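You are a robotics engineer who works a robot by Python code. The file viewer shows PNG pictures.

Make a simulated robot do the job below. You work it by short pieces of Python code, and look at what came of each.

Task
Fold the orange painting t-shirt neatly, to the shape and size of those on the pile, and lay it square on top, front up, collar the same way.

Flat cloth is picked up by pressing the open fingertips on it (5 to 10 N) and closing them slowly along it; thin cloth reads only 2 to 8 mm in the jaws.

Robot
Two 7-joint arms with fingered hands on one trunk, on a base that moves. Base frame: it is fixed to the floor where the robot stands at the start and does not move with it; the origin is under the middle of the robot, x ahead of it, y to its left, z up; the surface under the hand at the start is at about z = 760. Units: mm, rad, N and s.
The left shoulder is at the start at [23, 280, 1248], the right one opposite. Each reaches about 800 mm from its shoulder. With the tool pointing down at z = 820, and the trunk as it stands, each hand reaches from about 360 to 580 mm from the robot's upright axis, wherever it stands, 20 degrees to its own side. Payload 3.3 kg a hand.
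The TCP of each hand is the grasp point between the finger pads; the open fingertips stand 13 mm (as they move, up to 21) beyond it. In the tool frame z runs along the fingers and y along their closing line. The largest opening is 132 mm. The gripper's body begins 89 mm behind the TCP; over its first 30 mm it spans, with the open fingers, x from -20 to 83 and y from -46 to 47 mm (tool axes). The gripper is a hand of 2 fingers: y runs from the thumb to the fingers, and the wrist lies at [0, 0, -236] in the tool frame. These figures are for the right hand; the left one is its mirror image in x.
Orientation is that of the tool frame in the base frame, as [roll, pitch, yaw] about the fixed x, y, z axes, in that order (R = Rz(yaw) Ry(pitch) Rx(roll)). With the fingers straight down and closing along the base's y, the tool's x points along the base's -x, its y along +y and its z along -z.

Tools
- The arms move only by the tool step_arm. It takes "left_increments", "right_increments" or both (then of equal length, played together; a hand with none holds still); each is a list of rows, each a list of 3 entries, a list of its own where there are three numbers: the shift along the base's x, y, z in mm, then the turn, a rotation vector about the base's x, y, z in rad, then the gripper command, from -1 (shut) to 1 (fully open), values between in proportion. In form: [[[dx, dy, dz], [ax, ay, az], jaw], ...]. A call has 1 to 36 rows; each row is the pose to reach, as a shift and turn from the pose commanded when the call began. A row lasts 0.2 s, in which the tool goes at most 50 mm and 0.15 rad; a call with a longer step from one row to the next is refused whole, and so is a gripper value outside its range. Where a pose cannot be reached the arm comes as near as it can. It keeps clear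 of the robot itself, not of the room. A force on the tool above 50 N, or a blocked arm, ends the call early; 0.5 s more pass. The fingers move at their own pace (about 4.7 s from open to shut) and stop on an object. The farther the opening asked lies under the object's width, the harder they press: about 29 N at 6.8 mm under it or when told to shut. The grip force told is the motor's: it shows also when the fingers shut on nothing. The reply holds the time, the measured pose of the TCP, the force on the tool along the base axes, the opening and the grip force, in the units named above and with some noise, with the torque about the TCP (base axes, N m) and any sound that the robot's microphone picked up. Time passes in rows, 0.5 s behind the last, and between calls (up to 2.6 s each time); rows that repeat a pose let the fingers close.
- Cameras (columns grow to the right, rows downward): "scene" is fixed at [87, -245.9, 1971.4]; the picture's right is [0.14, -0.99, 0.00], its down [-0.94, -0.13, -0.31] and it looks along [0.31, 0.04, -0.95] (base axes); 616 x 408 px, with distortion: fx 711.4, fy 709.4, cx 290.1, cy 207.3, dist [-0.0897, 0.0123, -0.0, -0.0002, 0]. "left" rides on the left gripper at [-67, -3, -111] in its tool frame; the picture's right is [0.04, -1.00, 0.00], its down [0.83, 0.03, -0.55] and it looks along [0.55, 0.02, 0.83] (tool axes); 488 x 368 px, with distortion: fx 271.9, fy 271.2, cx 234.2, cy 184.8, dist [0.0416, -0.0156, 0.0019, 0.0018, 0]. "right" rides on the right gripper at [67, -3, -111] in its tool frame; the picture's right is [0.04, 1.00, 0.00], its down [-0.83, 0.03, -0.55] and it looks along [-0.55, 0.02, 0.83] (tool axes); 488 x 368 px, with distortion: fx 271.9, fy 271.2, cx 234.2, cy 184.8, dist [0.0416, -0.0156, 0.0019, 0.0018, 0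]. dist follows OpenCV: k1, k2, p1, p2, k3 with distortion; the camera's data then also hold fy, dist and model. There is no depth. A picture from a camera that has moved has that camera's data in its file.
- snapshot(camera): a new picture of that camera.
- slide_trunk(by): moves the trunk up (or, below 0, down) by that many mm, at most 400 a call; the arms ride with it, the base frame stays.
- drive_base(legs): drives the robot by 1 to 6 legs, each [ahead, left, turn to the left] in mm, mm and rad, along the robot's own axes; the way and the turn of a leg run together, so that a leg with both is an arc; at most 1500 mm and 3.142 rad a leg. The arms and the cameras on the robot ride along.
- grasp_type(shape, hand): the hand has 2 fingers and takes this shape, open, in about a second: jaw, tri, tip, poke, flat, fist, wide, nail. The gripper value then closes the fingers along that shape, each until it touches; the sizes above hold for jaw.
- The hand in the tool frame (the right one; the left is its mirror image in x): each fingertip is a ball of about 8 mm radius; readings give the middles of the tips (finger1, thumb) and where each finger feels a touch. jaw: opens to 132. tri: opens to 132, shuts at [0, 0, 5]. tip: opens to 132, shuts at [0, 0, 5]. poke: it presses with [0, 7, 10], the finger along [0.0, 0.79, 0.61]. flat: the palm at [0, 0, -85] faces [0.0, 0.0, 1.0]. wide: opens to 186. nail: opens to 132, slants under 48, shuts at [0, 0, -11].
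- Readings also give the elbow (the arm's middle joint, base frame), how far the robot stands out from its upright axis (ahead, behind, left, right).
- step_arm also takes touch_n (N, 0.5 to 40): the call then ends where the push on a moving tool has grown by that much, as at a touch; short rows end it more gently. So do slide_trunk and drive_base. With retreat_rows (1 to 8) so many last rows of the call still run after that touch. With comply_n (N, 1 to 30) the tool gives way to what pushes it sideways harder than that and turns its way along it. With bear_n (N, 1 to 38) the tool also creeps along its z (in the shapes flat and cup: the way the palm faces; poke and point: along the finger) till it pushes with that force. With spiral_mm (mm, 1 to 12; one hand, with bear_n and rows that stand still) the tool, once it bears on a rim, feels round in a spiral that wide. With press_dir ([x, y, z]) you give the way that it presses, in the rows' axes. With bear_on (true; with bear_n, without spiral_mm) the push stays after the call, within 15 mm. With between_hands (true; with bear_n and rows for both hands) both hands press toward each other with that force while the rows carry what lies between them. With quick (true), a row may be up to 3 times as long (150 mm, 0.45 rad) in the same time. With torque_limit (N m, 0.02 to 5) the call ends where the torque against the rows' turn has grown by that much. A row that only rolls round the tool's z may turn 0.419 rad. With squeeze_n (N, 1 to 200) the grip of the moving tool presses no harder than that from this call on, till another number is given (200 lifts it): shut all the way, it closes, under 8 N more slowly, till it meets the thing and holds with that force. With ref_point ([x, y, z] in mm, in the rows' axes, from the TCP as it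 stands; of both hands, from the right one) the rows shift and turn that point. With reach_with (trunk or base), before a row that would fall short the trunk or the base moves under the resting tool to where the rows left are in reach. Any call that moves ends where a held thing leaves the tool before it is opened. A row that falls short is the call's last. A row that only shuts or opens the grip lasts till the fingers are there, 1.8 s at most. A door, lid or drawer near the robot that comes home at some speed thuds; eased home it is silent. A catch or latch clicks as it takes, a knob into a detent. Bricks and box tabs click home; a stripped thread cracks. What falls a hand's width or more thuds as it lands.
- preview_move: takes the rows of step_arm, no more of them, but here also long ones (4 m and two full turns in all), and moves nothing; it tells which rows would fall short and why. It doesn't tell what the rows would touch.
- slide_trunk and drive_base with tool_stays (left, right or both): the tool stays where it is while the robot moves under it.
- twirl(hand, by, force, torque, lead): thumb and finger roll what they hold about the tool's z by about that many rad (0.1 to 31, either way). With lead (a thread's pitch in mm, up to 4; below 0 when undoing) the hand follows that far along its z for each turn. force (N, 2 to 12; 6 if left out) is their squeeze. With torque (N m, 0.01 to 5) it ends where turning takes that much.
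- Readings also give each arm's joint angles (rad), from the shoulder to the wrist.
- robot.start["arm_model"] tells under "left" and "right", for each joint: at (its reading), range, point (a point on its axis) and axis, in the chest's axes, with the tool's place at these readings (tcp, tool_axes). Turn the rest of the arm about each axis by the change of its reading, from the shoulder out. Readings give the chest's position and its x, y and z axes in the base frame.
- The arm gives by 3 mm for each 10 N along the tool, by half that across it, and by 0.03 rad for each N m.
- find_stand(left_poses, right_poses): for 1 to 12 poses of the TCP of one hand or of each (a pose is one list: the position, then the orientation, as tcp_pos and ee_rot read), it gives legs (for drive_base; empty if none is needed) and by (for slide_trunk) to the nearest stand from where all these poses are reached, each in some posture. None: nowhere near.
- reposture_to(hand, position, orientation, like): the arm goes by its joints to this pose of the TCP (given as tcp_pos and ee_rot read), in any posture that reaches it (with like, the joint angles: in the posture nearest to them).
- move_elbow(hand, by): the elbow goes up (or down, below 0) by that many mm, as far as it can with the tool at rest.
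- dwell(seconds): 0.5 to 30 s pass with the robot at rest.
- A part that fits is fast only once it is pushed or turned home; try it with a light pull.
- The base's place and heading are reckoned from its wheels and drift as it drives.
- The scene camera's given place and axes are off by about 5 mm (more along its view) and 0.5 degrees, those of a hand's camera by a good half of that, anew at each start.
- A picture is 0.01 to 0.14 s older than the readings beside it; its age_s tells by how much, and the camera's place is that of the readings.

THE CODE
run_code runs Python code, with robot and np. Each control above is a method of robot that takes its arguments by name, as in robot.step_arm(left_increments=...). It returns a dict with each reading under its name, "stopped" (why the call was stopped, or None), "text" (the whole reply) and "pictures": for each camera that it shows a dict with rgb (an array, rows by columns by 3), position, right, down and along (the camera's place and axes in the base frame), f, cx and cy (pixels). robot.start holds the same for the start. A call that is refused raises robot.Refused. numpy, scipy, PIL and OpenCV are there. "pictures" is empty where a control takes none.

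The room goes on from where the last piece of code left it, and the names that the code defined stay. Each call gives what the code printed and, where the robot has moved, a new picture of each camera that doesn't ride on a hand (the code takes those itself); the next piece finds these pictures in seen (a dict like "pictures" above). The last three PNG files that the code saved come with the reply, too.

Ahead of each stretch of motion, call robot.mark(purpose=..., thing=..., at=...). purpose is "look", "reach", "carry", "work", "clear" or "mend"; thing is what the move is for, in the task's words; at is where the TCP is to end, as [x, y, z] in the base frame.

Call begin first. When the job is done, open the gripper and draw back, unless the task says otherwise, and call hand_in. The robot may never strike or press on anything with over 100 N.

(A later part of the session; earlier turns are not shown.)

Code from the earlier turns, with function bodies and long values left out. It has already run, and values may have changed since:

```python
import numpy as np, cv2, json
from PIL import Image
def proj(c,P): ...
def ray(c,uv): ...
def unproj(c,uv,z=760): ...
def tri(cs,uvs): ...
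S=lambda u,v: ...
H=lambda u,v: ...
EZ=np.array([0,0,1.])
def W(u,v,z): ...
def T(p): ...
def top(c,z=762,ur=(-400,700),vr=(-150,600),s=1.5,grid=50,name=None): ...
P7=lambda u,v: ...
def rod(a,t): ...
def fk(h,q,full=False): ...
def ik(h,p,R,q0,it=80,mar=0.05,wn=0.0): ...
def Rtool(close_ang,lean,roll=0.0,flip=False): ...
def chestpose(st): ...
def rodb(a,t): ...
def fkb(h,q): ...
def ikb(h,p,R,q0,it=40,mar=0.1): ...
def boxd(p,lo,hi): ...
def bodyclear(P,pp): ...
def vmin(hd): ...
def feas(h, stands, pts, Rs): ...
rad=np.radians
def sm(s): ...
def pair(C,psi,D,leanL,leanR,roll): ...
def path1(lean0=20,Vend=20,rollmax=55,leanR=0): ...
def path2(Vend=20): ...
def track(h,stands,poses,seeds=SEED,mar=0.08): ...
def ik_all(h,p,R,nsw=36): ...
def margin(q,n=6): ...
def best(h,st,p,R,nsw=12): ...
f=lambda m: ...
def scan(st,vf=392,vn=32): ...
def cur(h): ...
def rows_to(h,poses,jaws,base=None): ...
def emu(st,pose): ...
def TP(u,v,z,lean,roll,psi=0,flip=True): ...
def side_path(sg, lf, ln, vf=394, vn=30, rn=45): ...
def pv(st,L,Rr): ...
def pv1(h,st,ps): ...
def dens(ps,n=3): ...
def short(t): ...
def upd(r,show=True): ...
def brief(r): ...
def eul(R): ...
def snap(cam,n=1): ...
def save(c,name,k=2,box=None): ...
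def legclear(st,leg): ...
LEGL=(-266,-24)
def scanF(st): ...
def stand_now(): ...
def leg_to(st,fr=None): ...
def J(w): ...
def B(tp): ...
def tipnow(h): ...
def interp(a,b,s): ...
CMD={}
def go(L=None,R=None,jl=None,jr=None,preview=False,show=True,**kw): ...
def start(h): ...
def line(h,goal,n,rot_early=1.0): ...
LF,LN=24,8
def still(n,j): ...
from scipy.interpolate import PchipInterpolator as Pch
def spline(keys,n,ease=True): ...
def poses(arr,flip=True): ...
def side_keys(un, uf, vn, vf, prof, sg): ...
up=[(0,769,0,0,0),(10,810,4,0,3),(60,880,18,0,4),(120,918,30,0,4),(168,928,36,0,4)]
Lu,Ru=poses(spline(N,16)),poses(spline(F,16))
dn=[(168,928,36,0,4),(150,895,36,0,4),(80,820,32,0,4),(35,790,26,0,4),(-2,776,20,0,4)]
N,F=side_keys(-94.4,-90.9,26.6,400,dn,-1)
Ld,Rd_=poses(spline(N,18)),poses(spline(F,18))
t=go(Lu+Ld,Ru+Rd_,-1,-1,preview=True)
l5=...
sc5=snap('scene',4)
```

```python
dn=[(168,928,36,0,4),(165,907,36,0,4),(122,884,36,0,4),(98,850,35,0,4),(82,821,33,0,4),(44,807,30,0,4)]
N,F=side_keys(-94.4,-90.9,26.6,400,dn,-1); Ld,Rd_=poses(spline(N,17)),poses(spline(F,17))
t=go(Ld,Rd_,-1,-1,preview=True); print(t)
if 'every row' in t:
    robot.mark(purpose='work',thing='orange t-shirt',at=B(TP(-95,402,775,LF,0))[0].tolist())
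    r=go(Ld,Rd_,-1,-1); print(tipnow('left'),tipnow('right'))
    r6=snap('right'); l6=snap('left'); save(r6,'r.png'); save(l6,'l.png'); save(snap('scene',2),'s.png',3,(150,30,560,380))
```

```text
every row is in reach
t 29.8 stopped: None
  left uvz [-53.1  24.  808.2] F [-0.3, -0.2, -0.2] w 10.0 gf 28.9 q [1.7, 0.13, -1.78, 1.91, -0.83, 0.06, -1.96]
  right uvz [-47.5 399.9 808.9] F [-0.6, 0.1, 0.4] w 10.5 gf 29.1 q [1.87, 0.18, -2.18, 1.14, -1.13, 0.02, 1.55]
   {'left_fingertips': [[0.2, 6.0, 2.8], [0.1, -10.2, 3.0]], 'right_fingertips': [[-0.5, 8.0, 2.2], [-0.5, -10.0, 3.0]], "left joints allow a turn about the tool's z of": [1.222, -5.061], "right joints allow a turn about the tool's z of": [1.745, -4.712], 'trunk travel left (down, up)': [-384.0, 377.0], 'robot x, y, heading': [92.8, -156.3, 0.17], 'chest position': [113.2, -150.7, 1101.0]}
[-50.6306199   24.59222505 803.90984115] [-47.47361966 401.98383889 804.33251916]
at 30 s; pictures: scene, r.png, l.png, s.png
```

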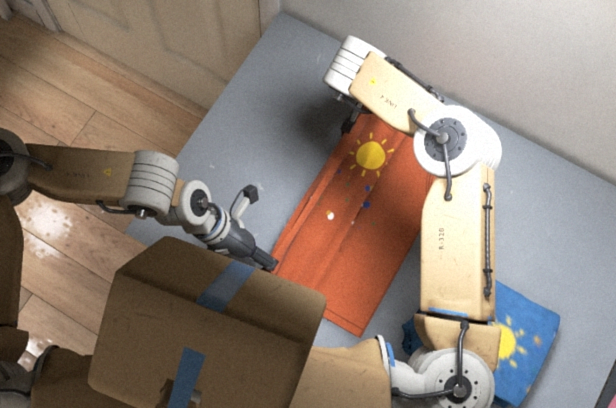

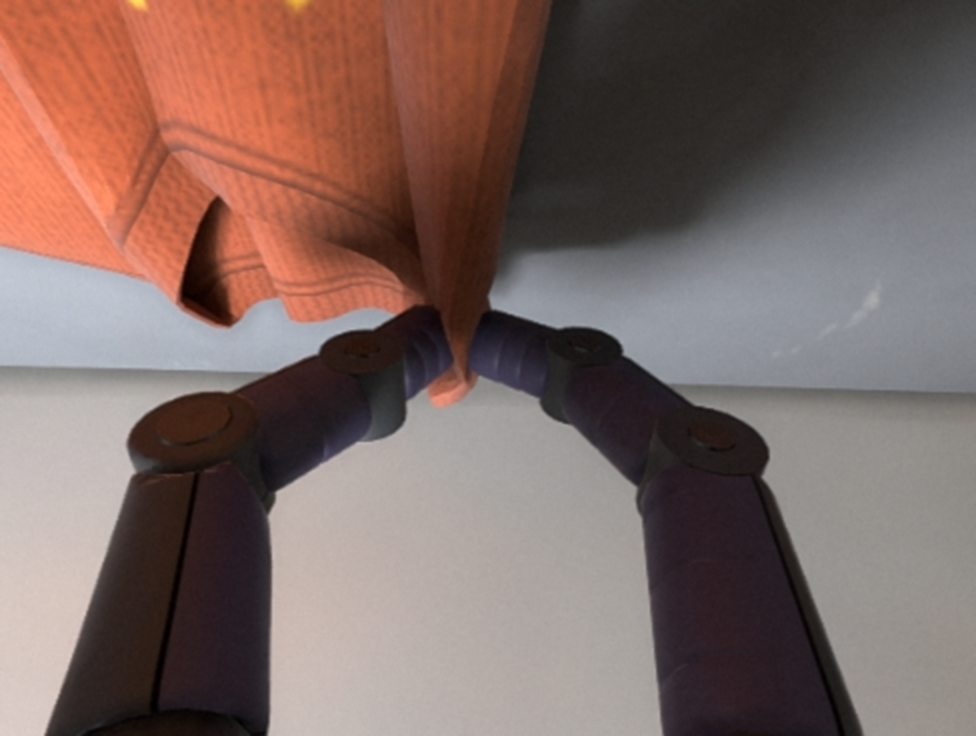

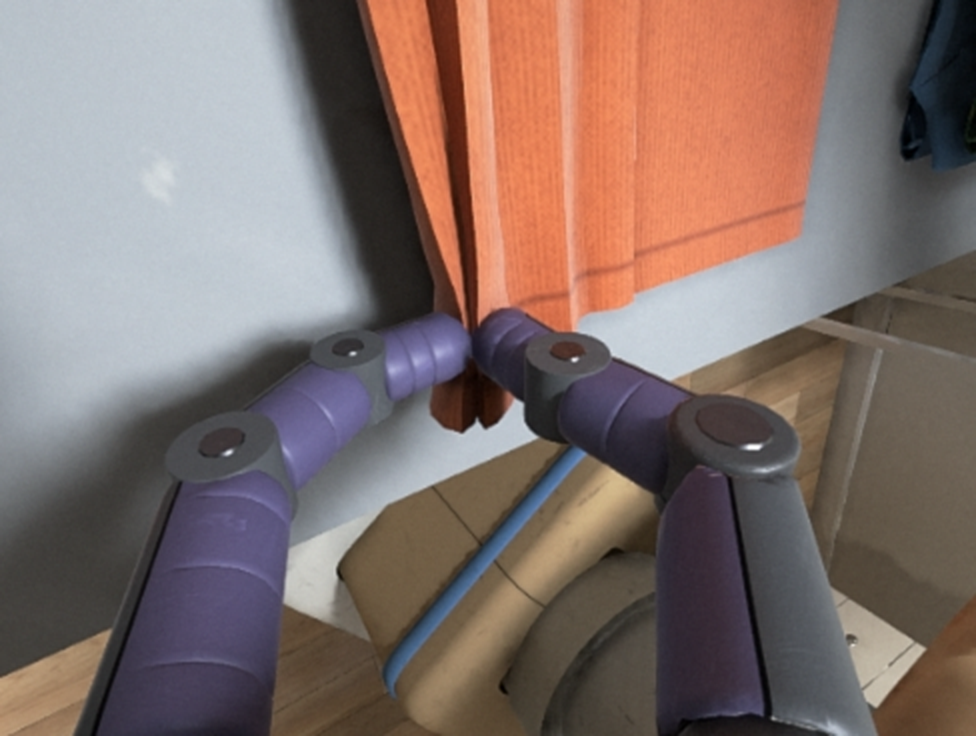

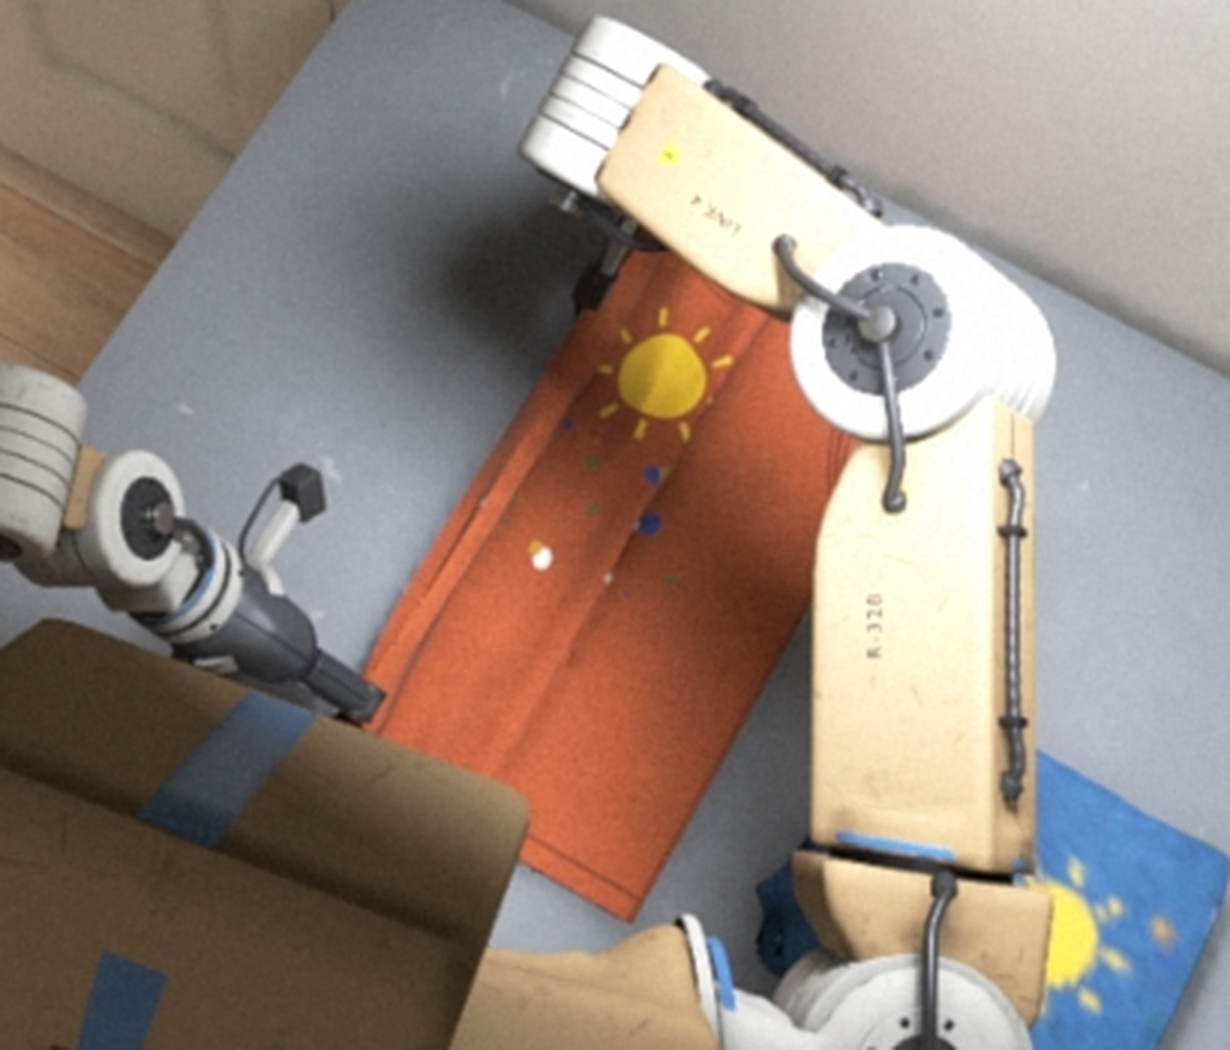

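```python
dn=[(44,807,30,0,4),(15,794,26,0,4),(-14,778,20,0,3)]
N,F=side_keys(-94.4,-90.9,26.6,400,dn,-1); Ld,Rd_=poses(spline(N,9)),poses(spline(F,9))
t=go(Ld,Rd_,-1,-1,preview=True); print(t)
if 'every row' in t:
    robot.mark(purpose='work',thing='orange t-shirt',at=Rd_[-1][0].tolist())
    r=go(Ld,Rd_,-1,-1); print(tipnow('left'),tipnow('right'))
    r6=snap('right'); l6=snap('left'); save(r6,'r.png'); save(l6,'l.png'); sc6=snap('scene',3); top(sc6,765,ur=(-250,300),vr=(-60,480),s=2,name='s.png')
```

```text
every row is in reach
t 32.8 stopped: None
  left uvz [-110.2   25.   779.9] F [-0.2, 0.0, 0.1] w 10.0 gf 28.4 q [1.74, 0.13, -1.87, 1.9, -0.9, 0.02, -1.98]
  right uvz [-104.5  399.3  779.7] F [-0.6, 0.2, 0.3] w 10.5 gf 29.0 q [1.7, -0.1, -2.27, 0.64, -1.09, 0.18, 1.44]
   {'left_fingertips': [[0.2, 6.0, 2.8], [0.1, -10.2, 3.0]], 'right_fingertips': [[-0.5, 8.0, 2.2], [-0.5, -10.0, 3.0]], "left joints allow a turn about the tool's z of": [1.047, -5.061], "right joints allow a turn about the tool's z of": [2.269, -4.538], 'trunk travel left (down, up)': [-384.0, 377.0], 'robot x, y, heading': [92.8, -156.3, 0.17], 'chest position': [113.0, -150.4, 1103.1]}
[-108.51120409   25.61403615  775.23906477] [-104.52342227  401.34481412  775.13659676]
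at 33 s; pictures: scene, r.png, l.png, s.png
```

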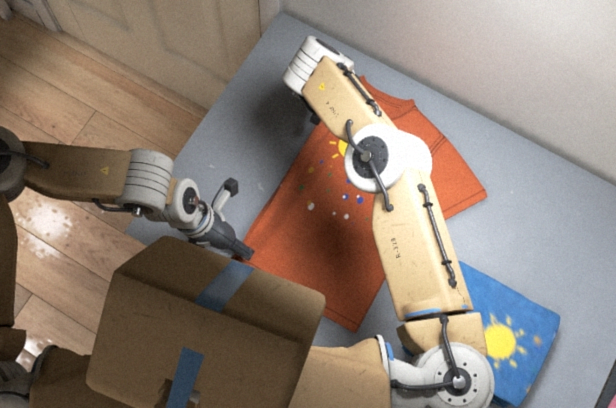

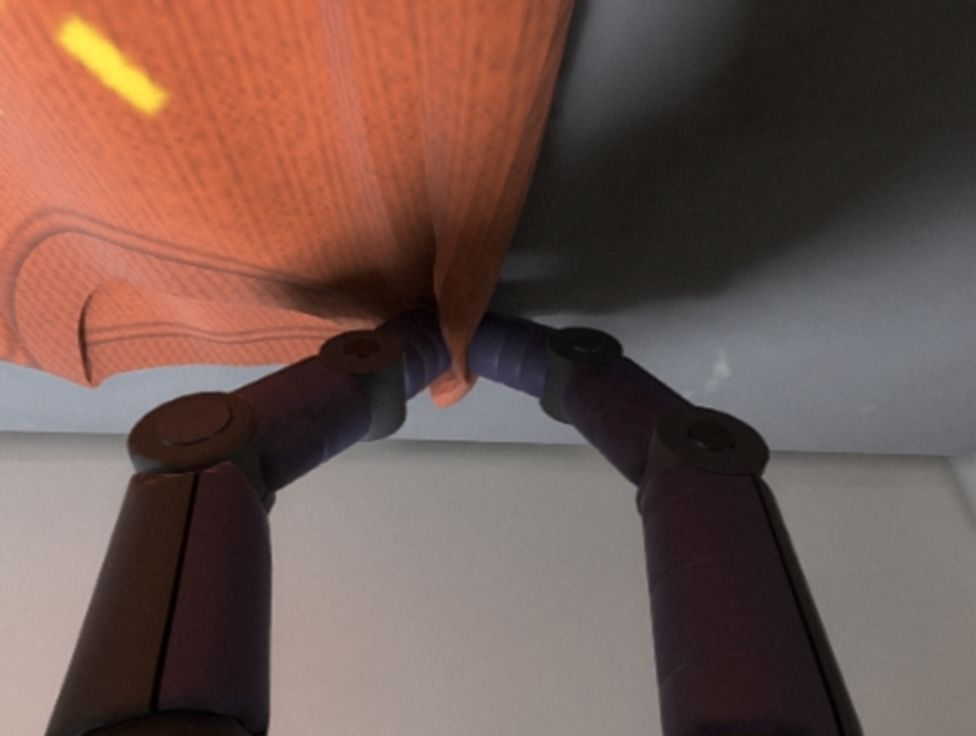

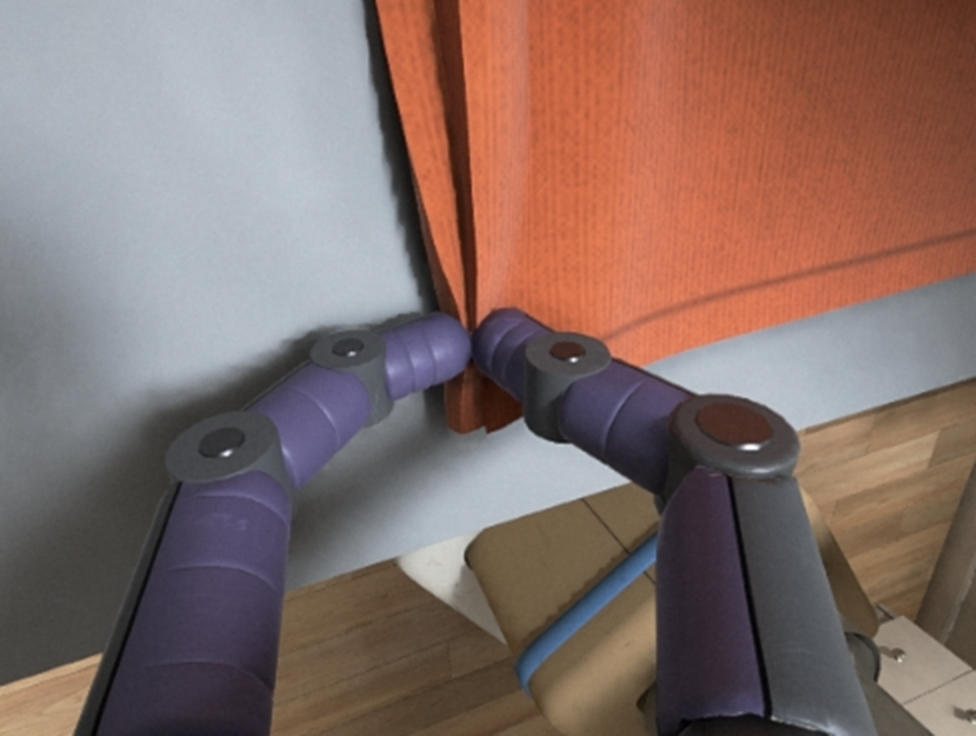

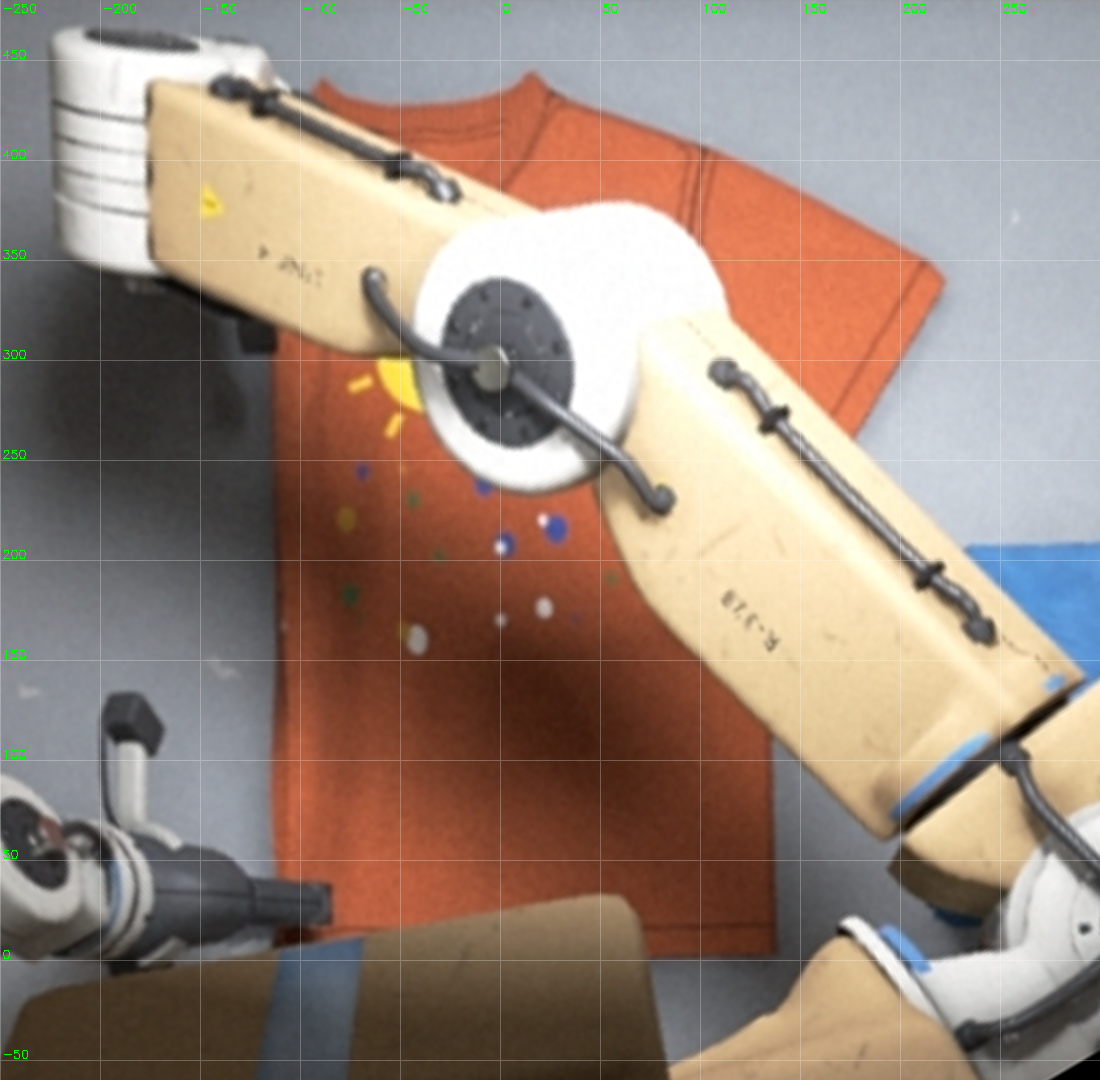

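```python
stA=(-66,-233,rad(-32),-145)
print('leg',legclear(stA,LEGL))
def emu2(st,tp):
    p,R=emu(st,tp); return p-5*R[:,2],R
# release
rel=[(-14,778,20,0,3),(-16,779,19,0,3),(-21,781,17,0,3),(-25,783,15,0,3),(-27,786,14,0,3),(-29,796,13,0,3),(-31,815,10,0,3),(-32,838,6,0,0)]
N,F=side_keys(-94.4,-90.9,26.6,400,rel,-1); Lr,Rr=poses(N),poses(F); jr=[J(w) for w in(18,26,32,36,40,40,40,40)]
gL=emu2(stA,TP(55,372,868,LF,0)); gR=emu2(stA,TP(59,30,868,LN,0))
def seg(a,goal,n,bump=0,pw=1):
    out=[]
    for s in np.linspace(0,1,n+1)[1:]:
        e=.4*s+.6*sm(s); p,R=interp(a,goal,e**pw); out.append((p+EZ*bump*np.sin(np.pi*e),R))
    return out
L=Lr+seg(Lr[-1],gL,16,15); R=Rr+seg(Rr[-1],gR,16,15,1.3); js=jr+[J(40)]*16
t=go(L,R,js,js,preview=True); print(t)
print(min(np.linalg.norm(a[0]-b[0]) for a,b in zip(L,R)),T(gL[0]),T(gR[0]))
```

```text
leg 43.36274545602504
every row is in reach
212.5202165109402 [-444.67295648  134.10875692  873.46772729] [-135.12492774   -8.18228407  873.85134034]
at 33 s; pictures: scene
```

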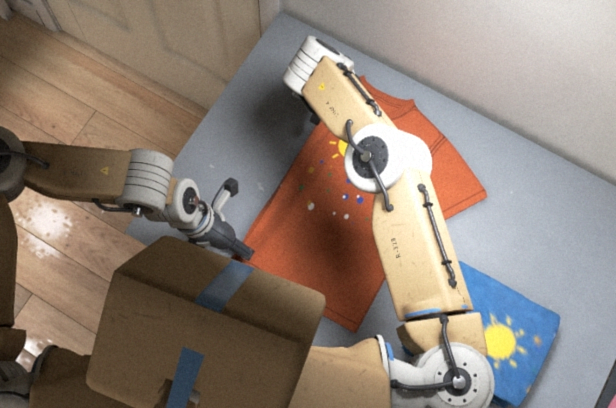

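```python
robot.mark(purpose='clear',thing='orange t-shirt',at=Rr[-1][0].tolist())
r=go(Lr,Rr,jr,jr)
r7=snap('right'); l7=snap('left'); save(r7,'r.png'); save(l7,'l.png')
```

```text
t 35.7 stopped: None
  left uvz [-127.3   26.1  839.9] F [-0.1, -0.1, -0.3] w 38.7 gf 0.0 q [1.98, -0.02, -1.78, 1.93, -1.13, 0.13, -1.74]
  right uvz [-123.4  398.5  839.4] F [-0.5, -0.1, 0.2] w 38.7 gf 0.0 q [1.76, -0.24, -2.44, 0.4, -1.16, 0.46, 1.38]
   {'left_fingertips': [[-0.2, 27.8, 4.4], [0.8, -28.6, 4.6]], 'right_fingertips': [[0.3, 27.9, 5.0], [0.8, -28.3, 5.6]], "left joints allow a turn about the tool's z of": [1.396, -4.712], "right joints allow a turn about the tool's z of": [1.047, -4.538], 'trunk travel left (down, up)': [-384.0, 377.0], 'robot x, y, heading': [92.8, -156.3, 0.17], 'chest position': [113.1, -150.3, 1103.0]}
at 36 s; pictures: scene, r.png, l.png
```

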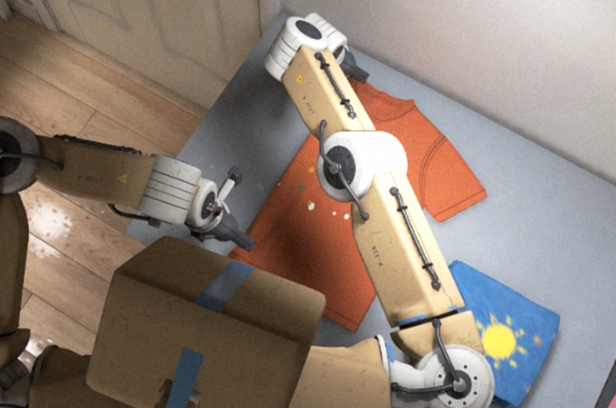

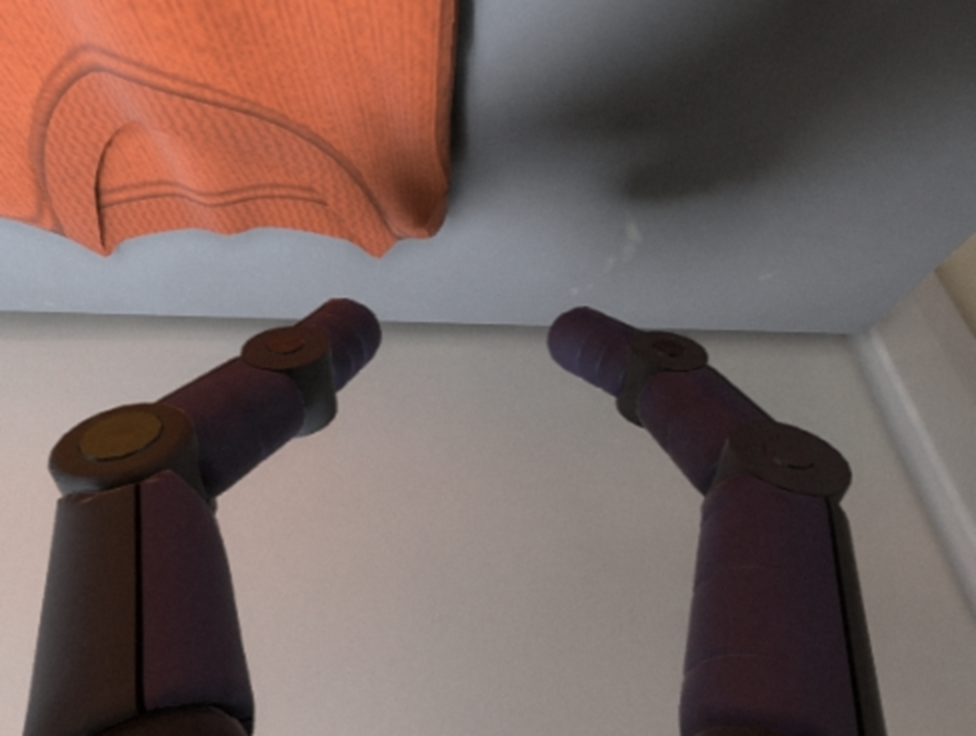

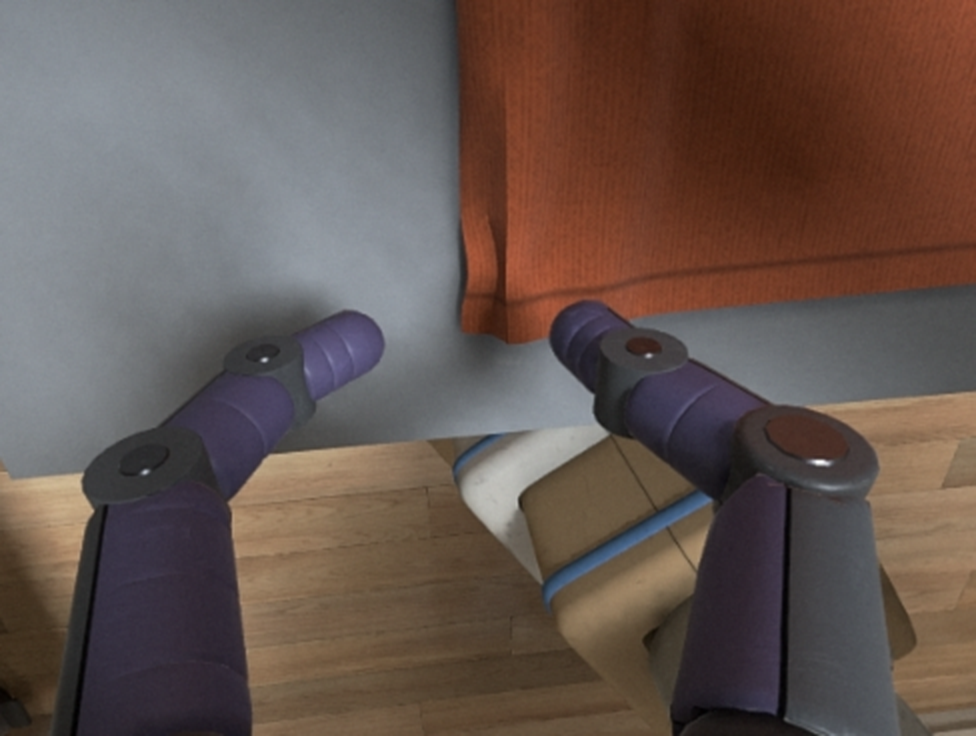

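```python
L=seg(start('left'),gL,16,15); R=seg(start('right'),gR,16,15,1.2)
t=go(L,R,J(40),J(40),preview=True); print(t)
if 'every row' in t:
    robot.mark(purpose='reach',thing='orange t-shirt',at=W(55,399,775).tolist())
    r=go(L,R,J(40),J(40))
    sc8=snap('scene',4); top(sc8,766,ur=(-250,300),vr=(-60,480),s=2,name='s.png')
    r8=snap('right'); top(r8,766,ur=(-250,300),vr=(-60,480),s=2,name='t.png')
```

```text
every row is in reach
t 40.1 stopped: None
  left uvz [-445.4  134.4  870.9] F [0.2, -0.1, -0.1] w 38.7 gf 0.1 q [2.0, 0.05, -2.16, 1.12, -1.24, 0.15, -1.54]
  right uvz [-135.1   -8.   869.9] F [0.0, -0.1, 0.5] w 38.7 gf 0.0 q [2.14, -0.23, -1.72, 1.85, -1.17, 0.26, 1.57]
   {'left_fingertips': [[-0.2, 27.8, 4.4], [0.8, -28.6, 4.6]], 'right_fingertips': [[0.3, 27.9, 5.0], [0.8, -28.3, 5.6]], "left joints allow a turn about the tool's z of": [1.571, -4.712], "right joints allow a turn about the tool's z of": [1.396, -0.175], 'trunk travel left (down, up)': [-384.0, 377.0], 'robot x, y, heading': [92.8, -156.3, 0.17], 'chest position': [112.6, -149.5, 1101.1]}
at 40 s; pictures: scene, s.png, t.png
```

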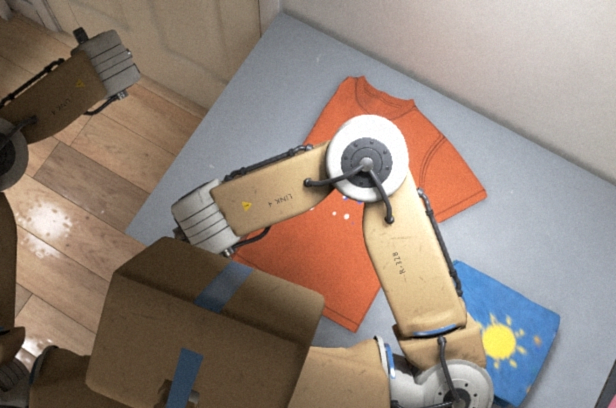

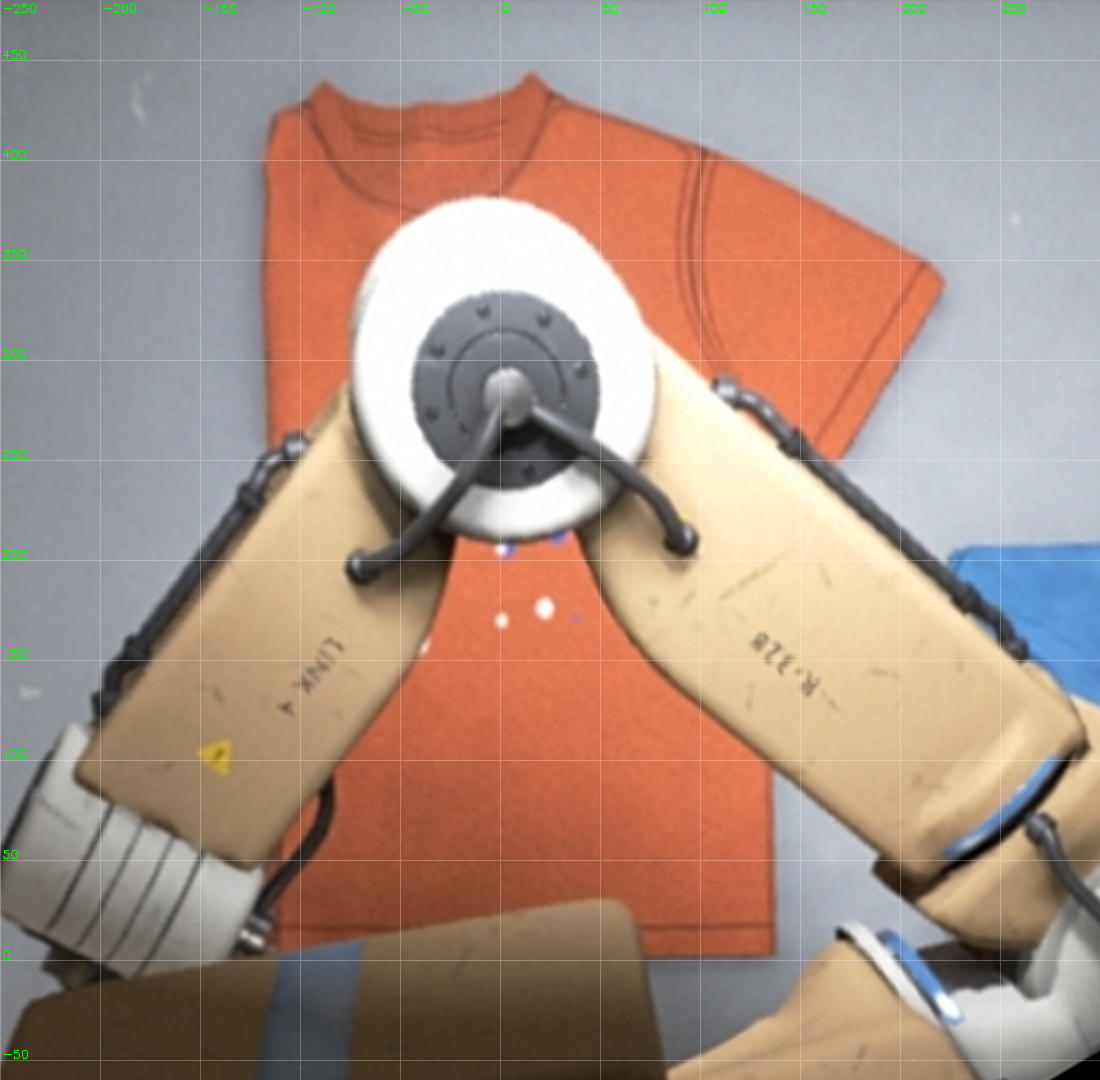

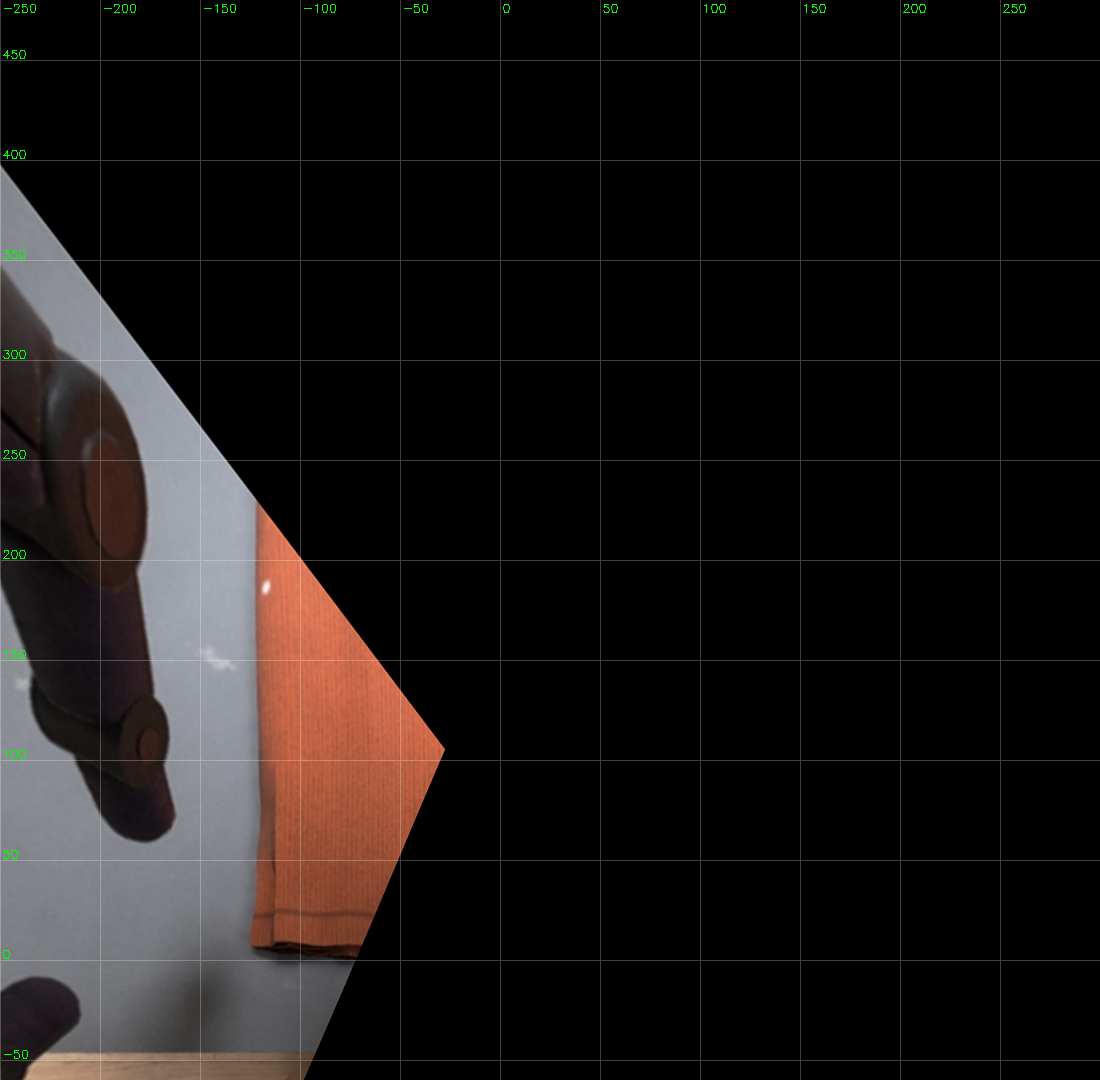

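```python
s0=stand_now(); lg=leg_to(stA); print(s0,lg)
u,v,hd=s0[:3]; cl=[]
for i in range(20):
    hm=hd+lg[2]/40; u+=(-lg[0]*np.sin(hm)-lg[1]*np.cos(hm))/20; v+=(lg[0]*np.cos(hm)-lg[1]*np.sin(hm))/20; hd+=lg[2]/20; cl.append(legclear((u,v,hd,0),LEGL))
print(np.round(cl),u,v)
far,near=side_path(1,LF,LN,vf=400,rn=36)
sh=lambda ps:[(p+[-30,0,0],R) for p,R in ps]
CMD.clear()
a=short(pv1('left',stA,dens(sh(far),2))); b=short(pv1('right',stA,dens(sh(near),2))); print(a,b)
if min(cl)>20 and a==b=='ok':
    robot.mark(purpose='reach',thing='orange t-shirt',at=W(62,397,775).tolist())
    r=upd(robot.drive_base(legs=[lg])); print(np.round(stand_now(),3))
    r9=snap('right'); l9=snap('left'); sc9=snap('scene',3)
    top(l9,765,ur=(-200,260),vr=(-60,480),s=2,grid=25,name='t_l.png'); top(r9,765,ur=(-200,260),vr=(-60,480),s=2,grid=25,name='t_r.png')
```

```text
(np.float64(48.36520766010135), np.float64(-233.48170525331372), np.float64(0.5696803987067015), -146.10000000000014) [1.1824303944683416, 120.65863664664099, -1.128185759344887]
[76. 69. 61. 55. 49. 44. 40. 36. 34. 33. 33. 34. 36. 39. 42. 44. 45. 46.
 45. 43.] -66.01516436484007 -232.99993612782805
ok ok
t 43.2 stopped: None
  left uvz [ 33.1 369.2 870.5] F [-0.1, 0.1, 0.0] w 38.7 gf 0.1 q [2.0, 0.05, -2.15, 1.12, -1.24, 0.15, -1.54]
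  right uvz [ 48.6  28.8 870. ] F [0.1, -0.1, 0.3] w 38.7 gf 0.0 q [2.14, -0.23, -1.72, 1.85, -1.17, 0.26, 1.57]
   {'left_fingertips': [[-0.2, 27.8, 4.4], [0.8, -28.6, 4.6]], 'right_fingertips': [[0.3, 27.9, 5.0], [0.8, -28.3, 5.6]], 'trunk travel left (down, up)': [-383.0, 378.0], 'robot x, y, heading': [141.7, -47.1, -0.923], 'chest position': [149.2, -62.4, 1101.1]}
[ -71.256 -230.928   -0.523 -146.1  ]
at 43 s; pictures: scene, t_l.png, t_r.png
```

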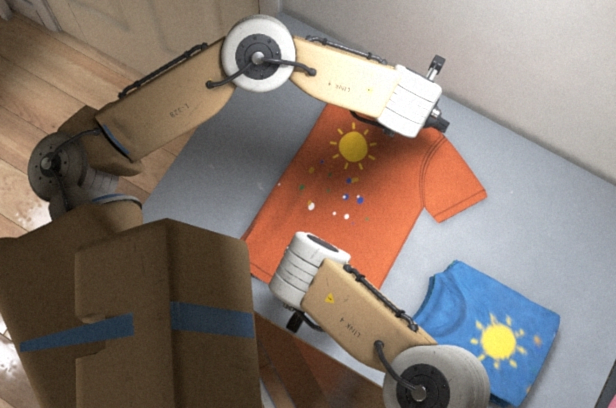

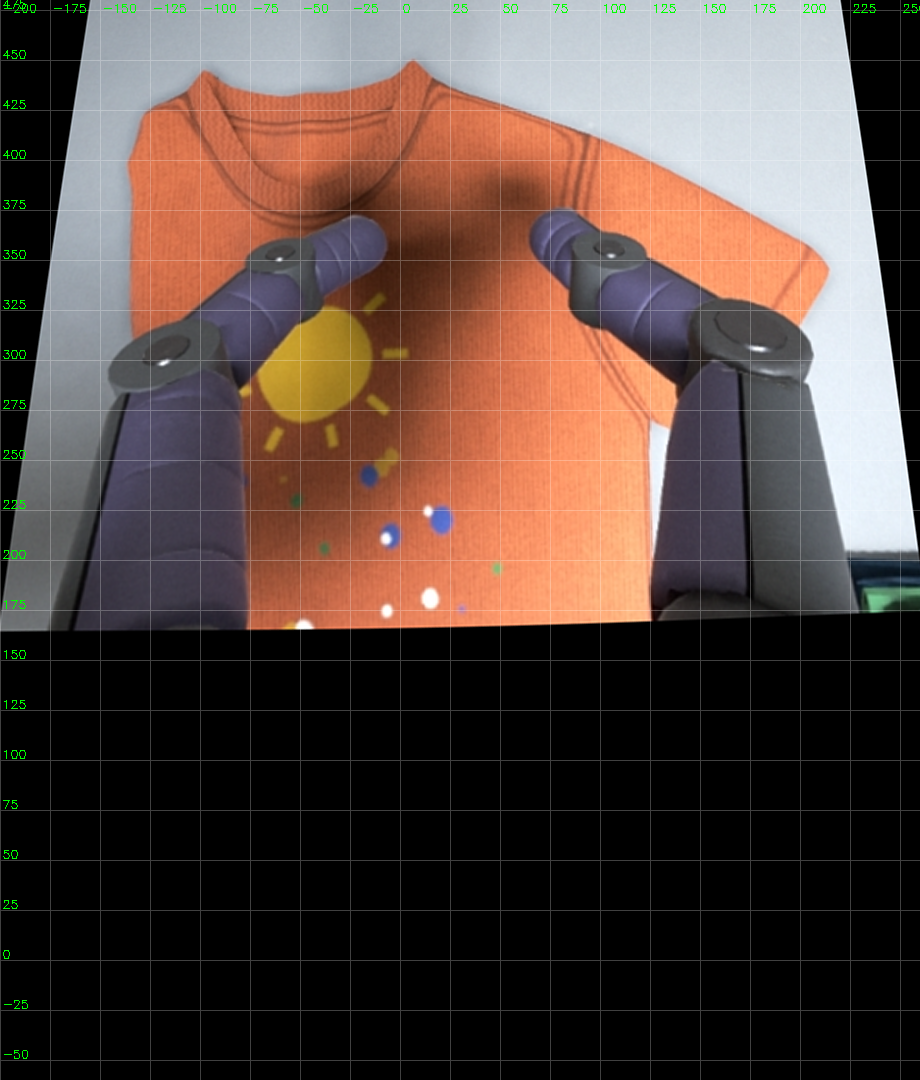

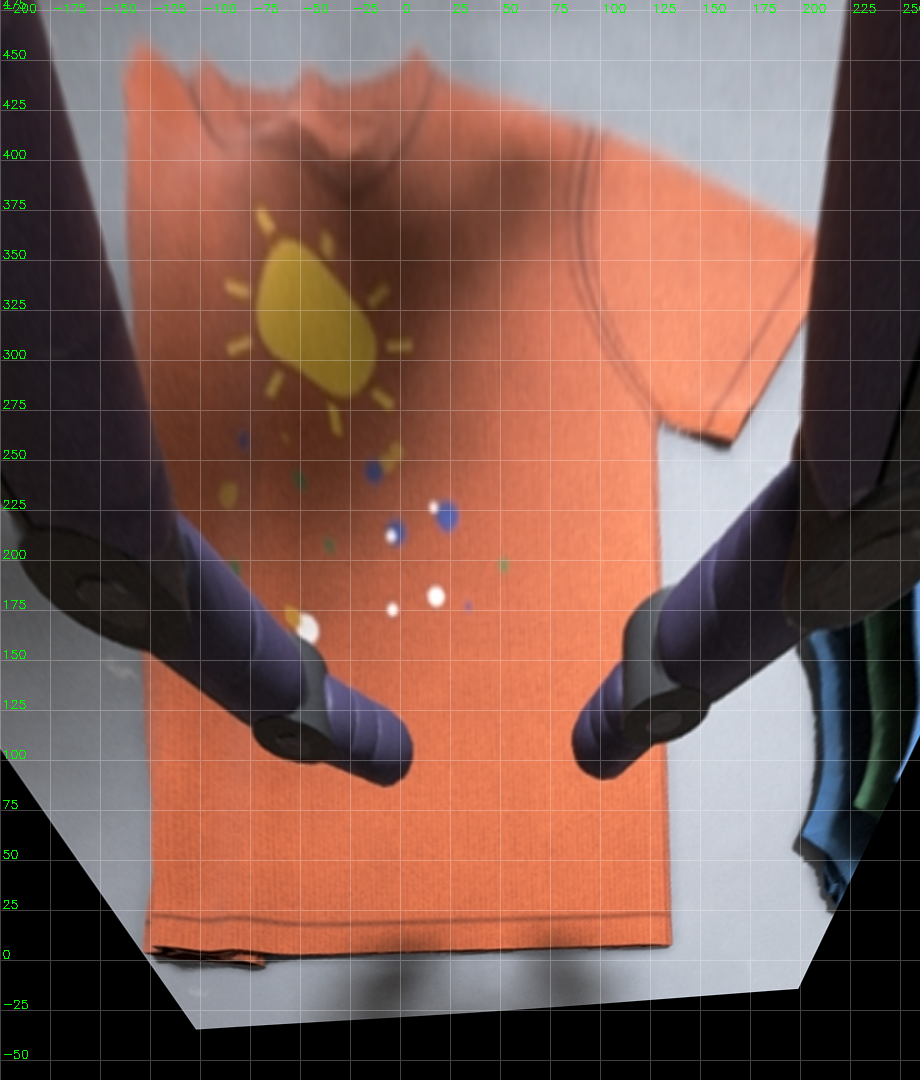

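```python
def pix(c,u,v,z): return proj(c,W(u,v,z))
def tv(x,y,ur0=-200,vr1=480,s=2): return ur0+x/s,vr1-y/s
F={'rayR':((394,353),(399,346)),'rayUR':((374,303),(378,296)),'rayDR':((378,404),(383,399)),'rayD':((332,435),(335,420)),'rayDL':((273,439),(274,382)),'blue':((369,476),(374,471)),'green1':((296,501),(298,479)),'green2':((324,549),(329,545)),'white':((430,598),(436,596)),'colR':((413,61),(417,48)),'colL':((205,71),(204,58)),'rayL':((243,392),(238,350))}
for k,(a,b) in F.items():
    p,e=tri([l9,r9],[pix(l9,*tv(*a),765),pix(r9,*tv(*b),765)]); print(k,T(p).round(1),np.round(e,1))
save(r9,'r.png',5,(100,170,350,300)); save(l9,'l.png',3); top(sc9,766,ur=(-200,260),vr=(-60,480),s=2,grid=25,name='s.png')
```

```text
rayR [ -1.4 304.2 766.8] [1.3 1.3]
rayUR [-11.6 329.  766.8] [1.1 1.1]
rayDR [ -9.4 278.8 766.3] [1.3 1.3]
rayD [-31.9 264.6 768.7] [0.9 0.9]
rayDL [-56.8 267.8 778.2] [1.1 1.1]
blue [-13.9 243.  766.3] [1.3 1.3]
green1 [-49.2 233.3 770.3] [0.8 0.8]
green2 [-36.4 206.7 766. ] [1.2 1.2]
white [ 16.6 181.6 765.5] [1.5 1.5]
colR [  8.  448.7 768. ] [1.1 1.1]
colL [-95.8 443.8 767.9] [0. 0.]
rayL [-74.3 288.  774.6] [0.4 0.4]
at 43 s; pictures: r.png, l.png, s.png
```

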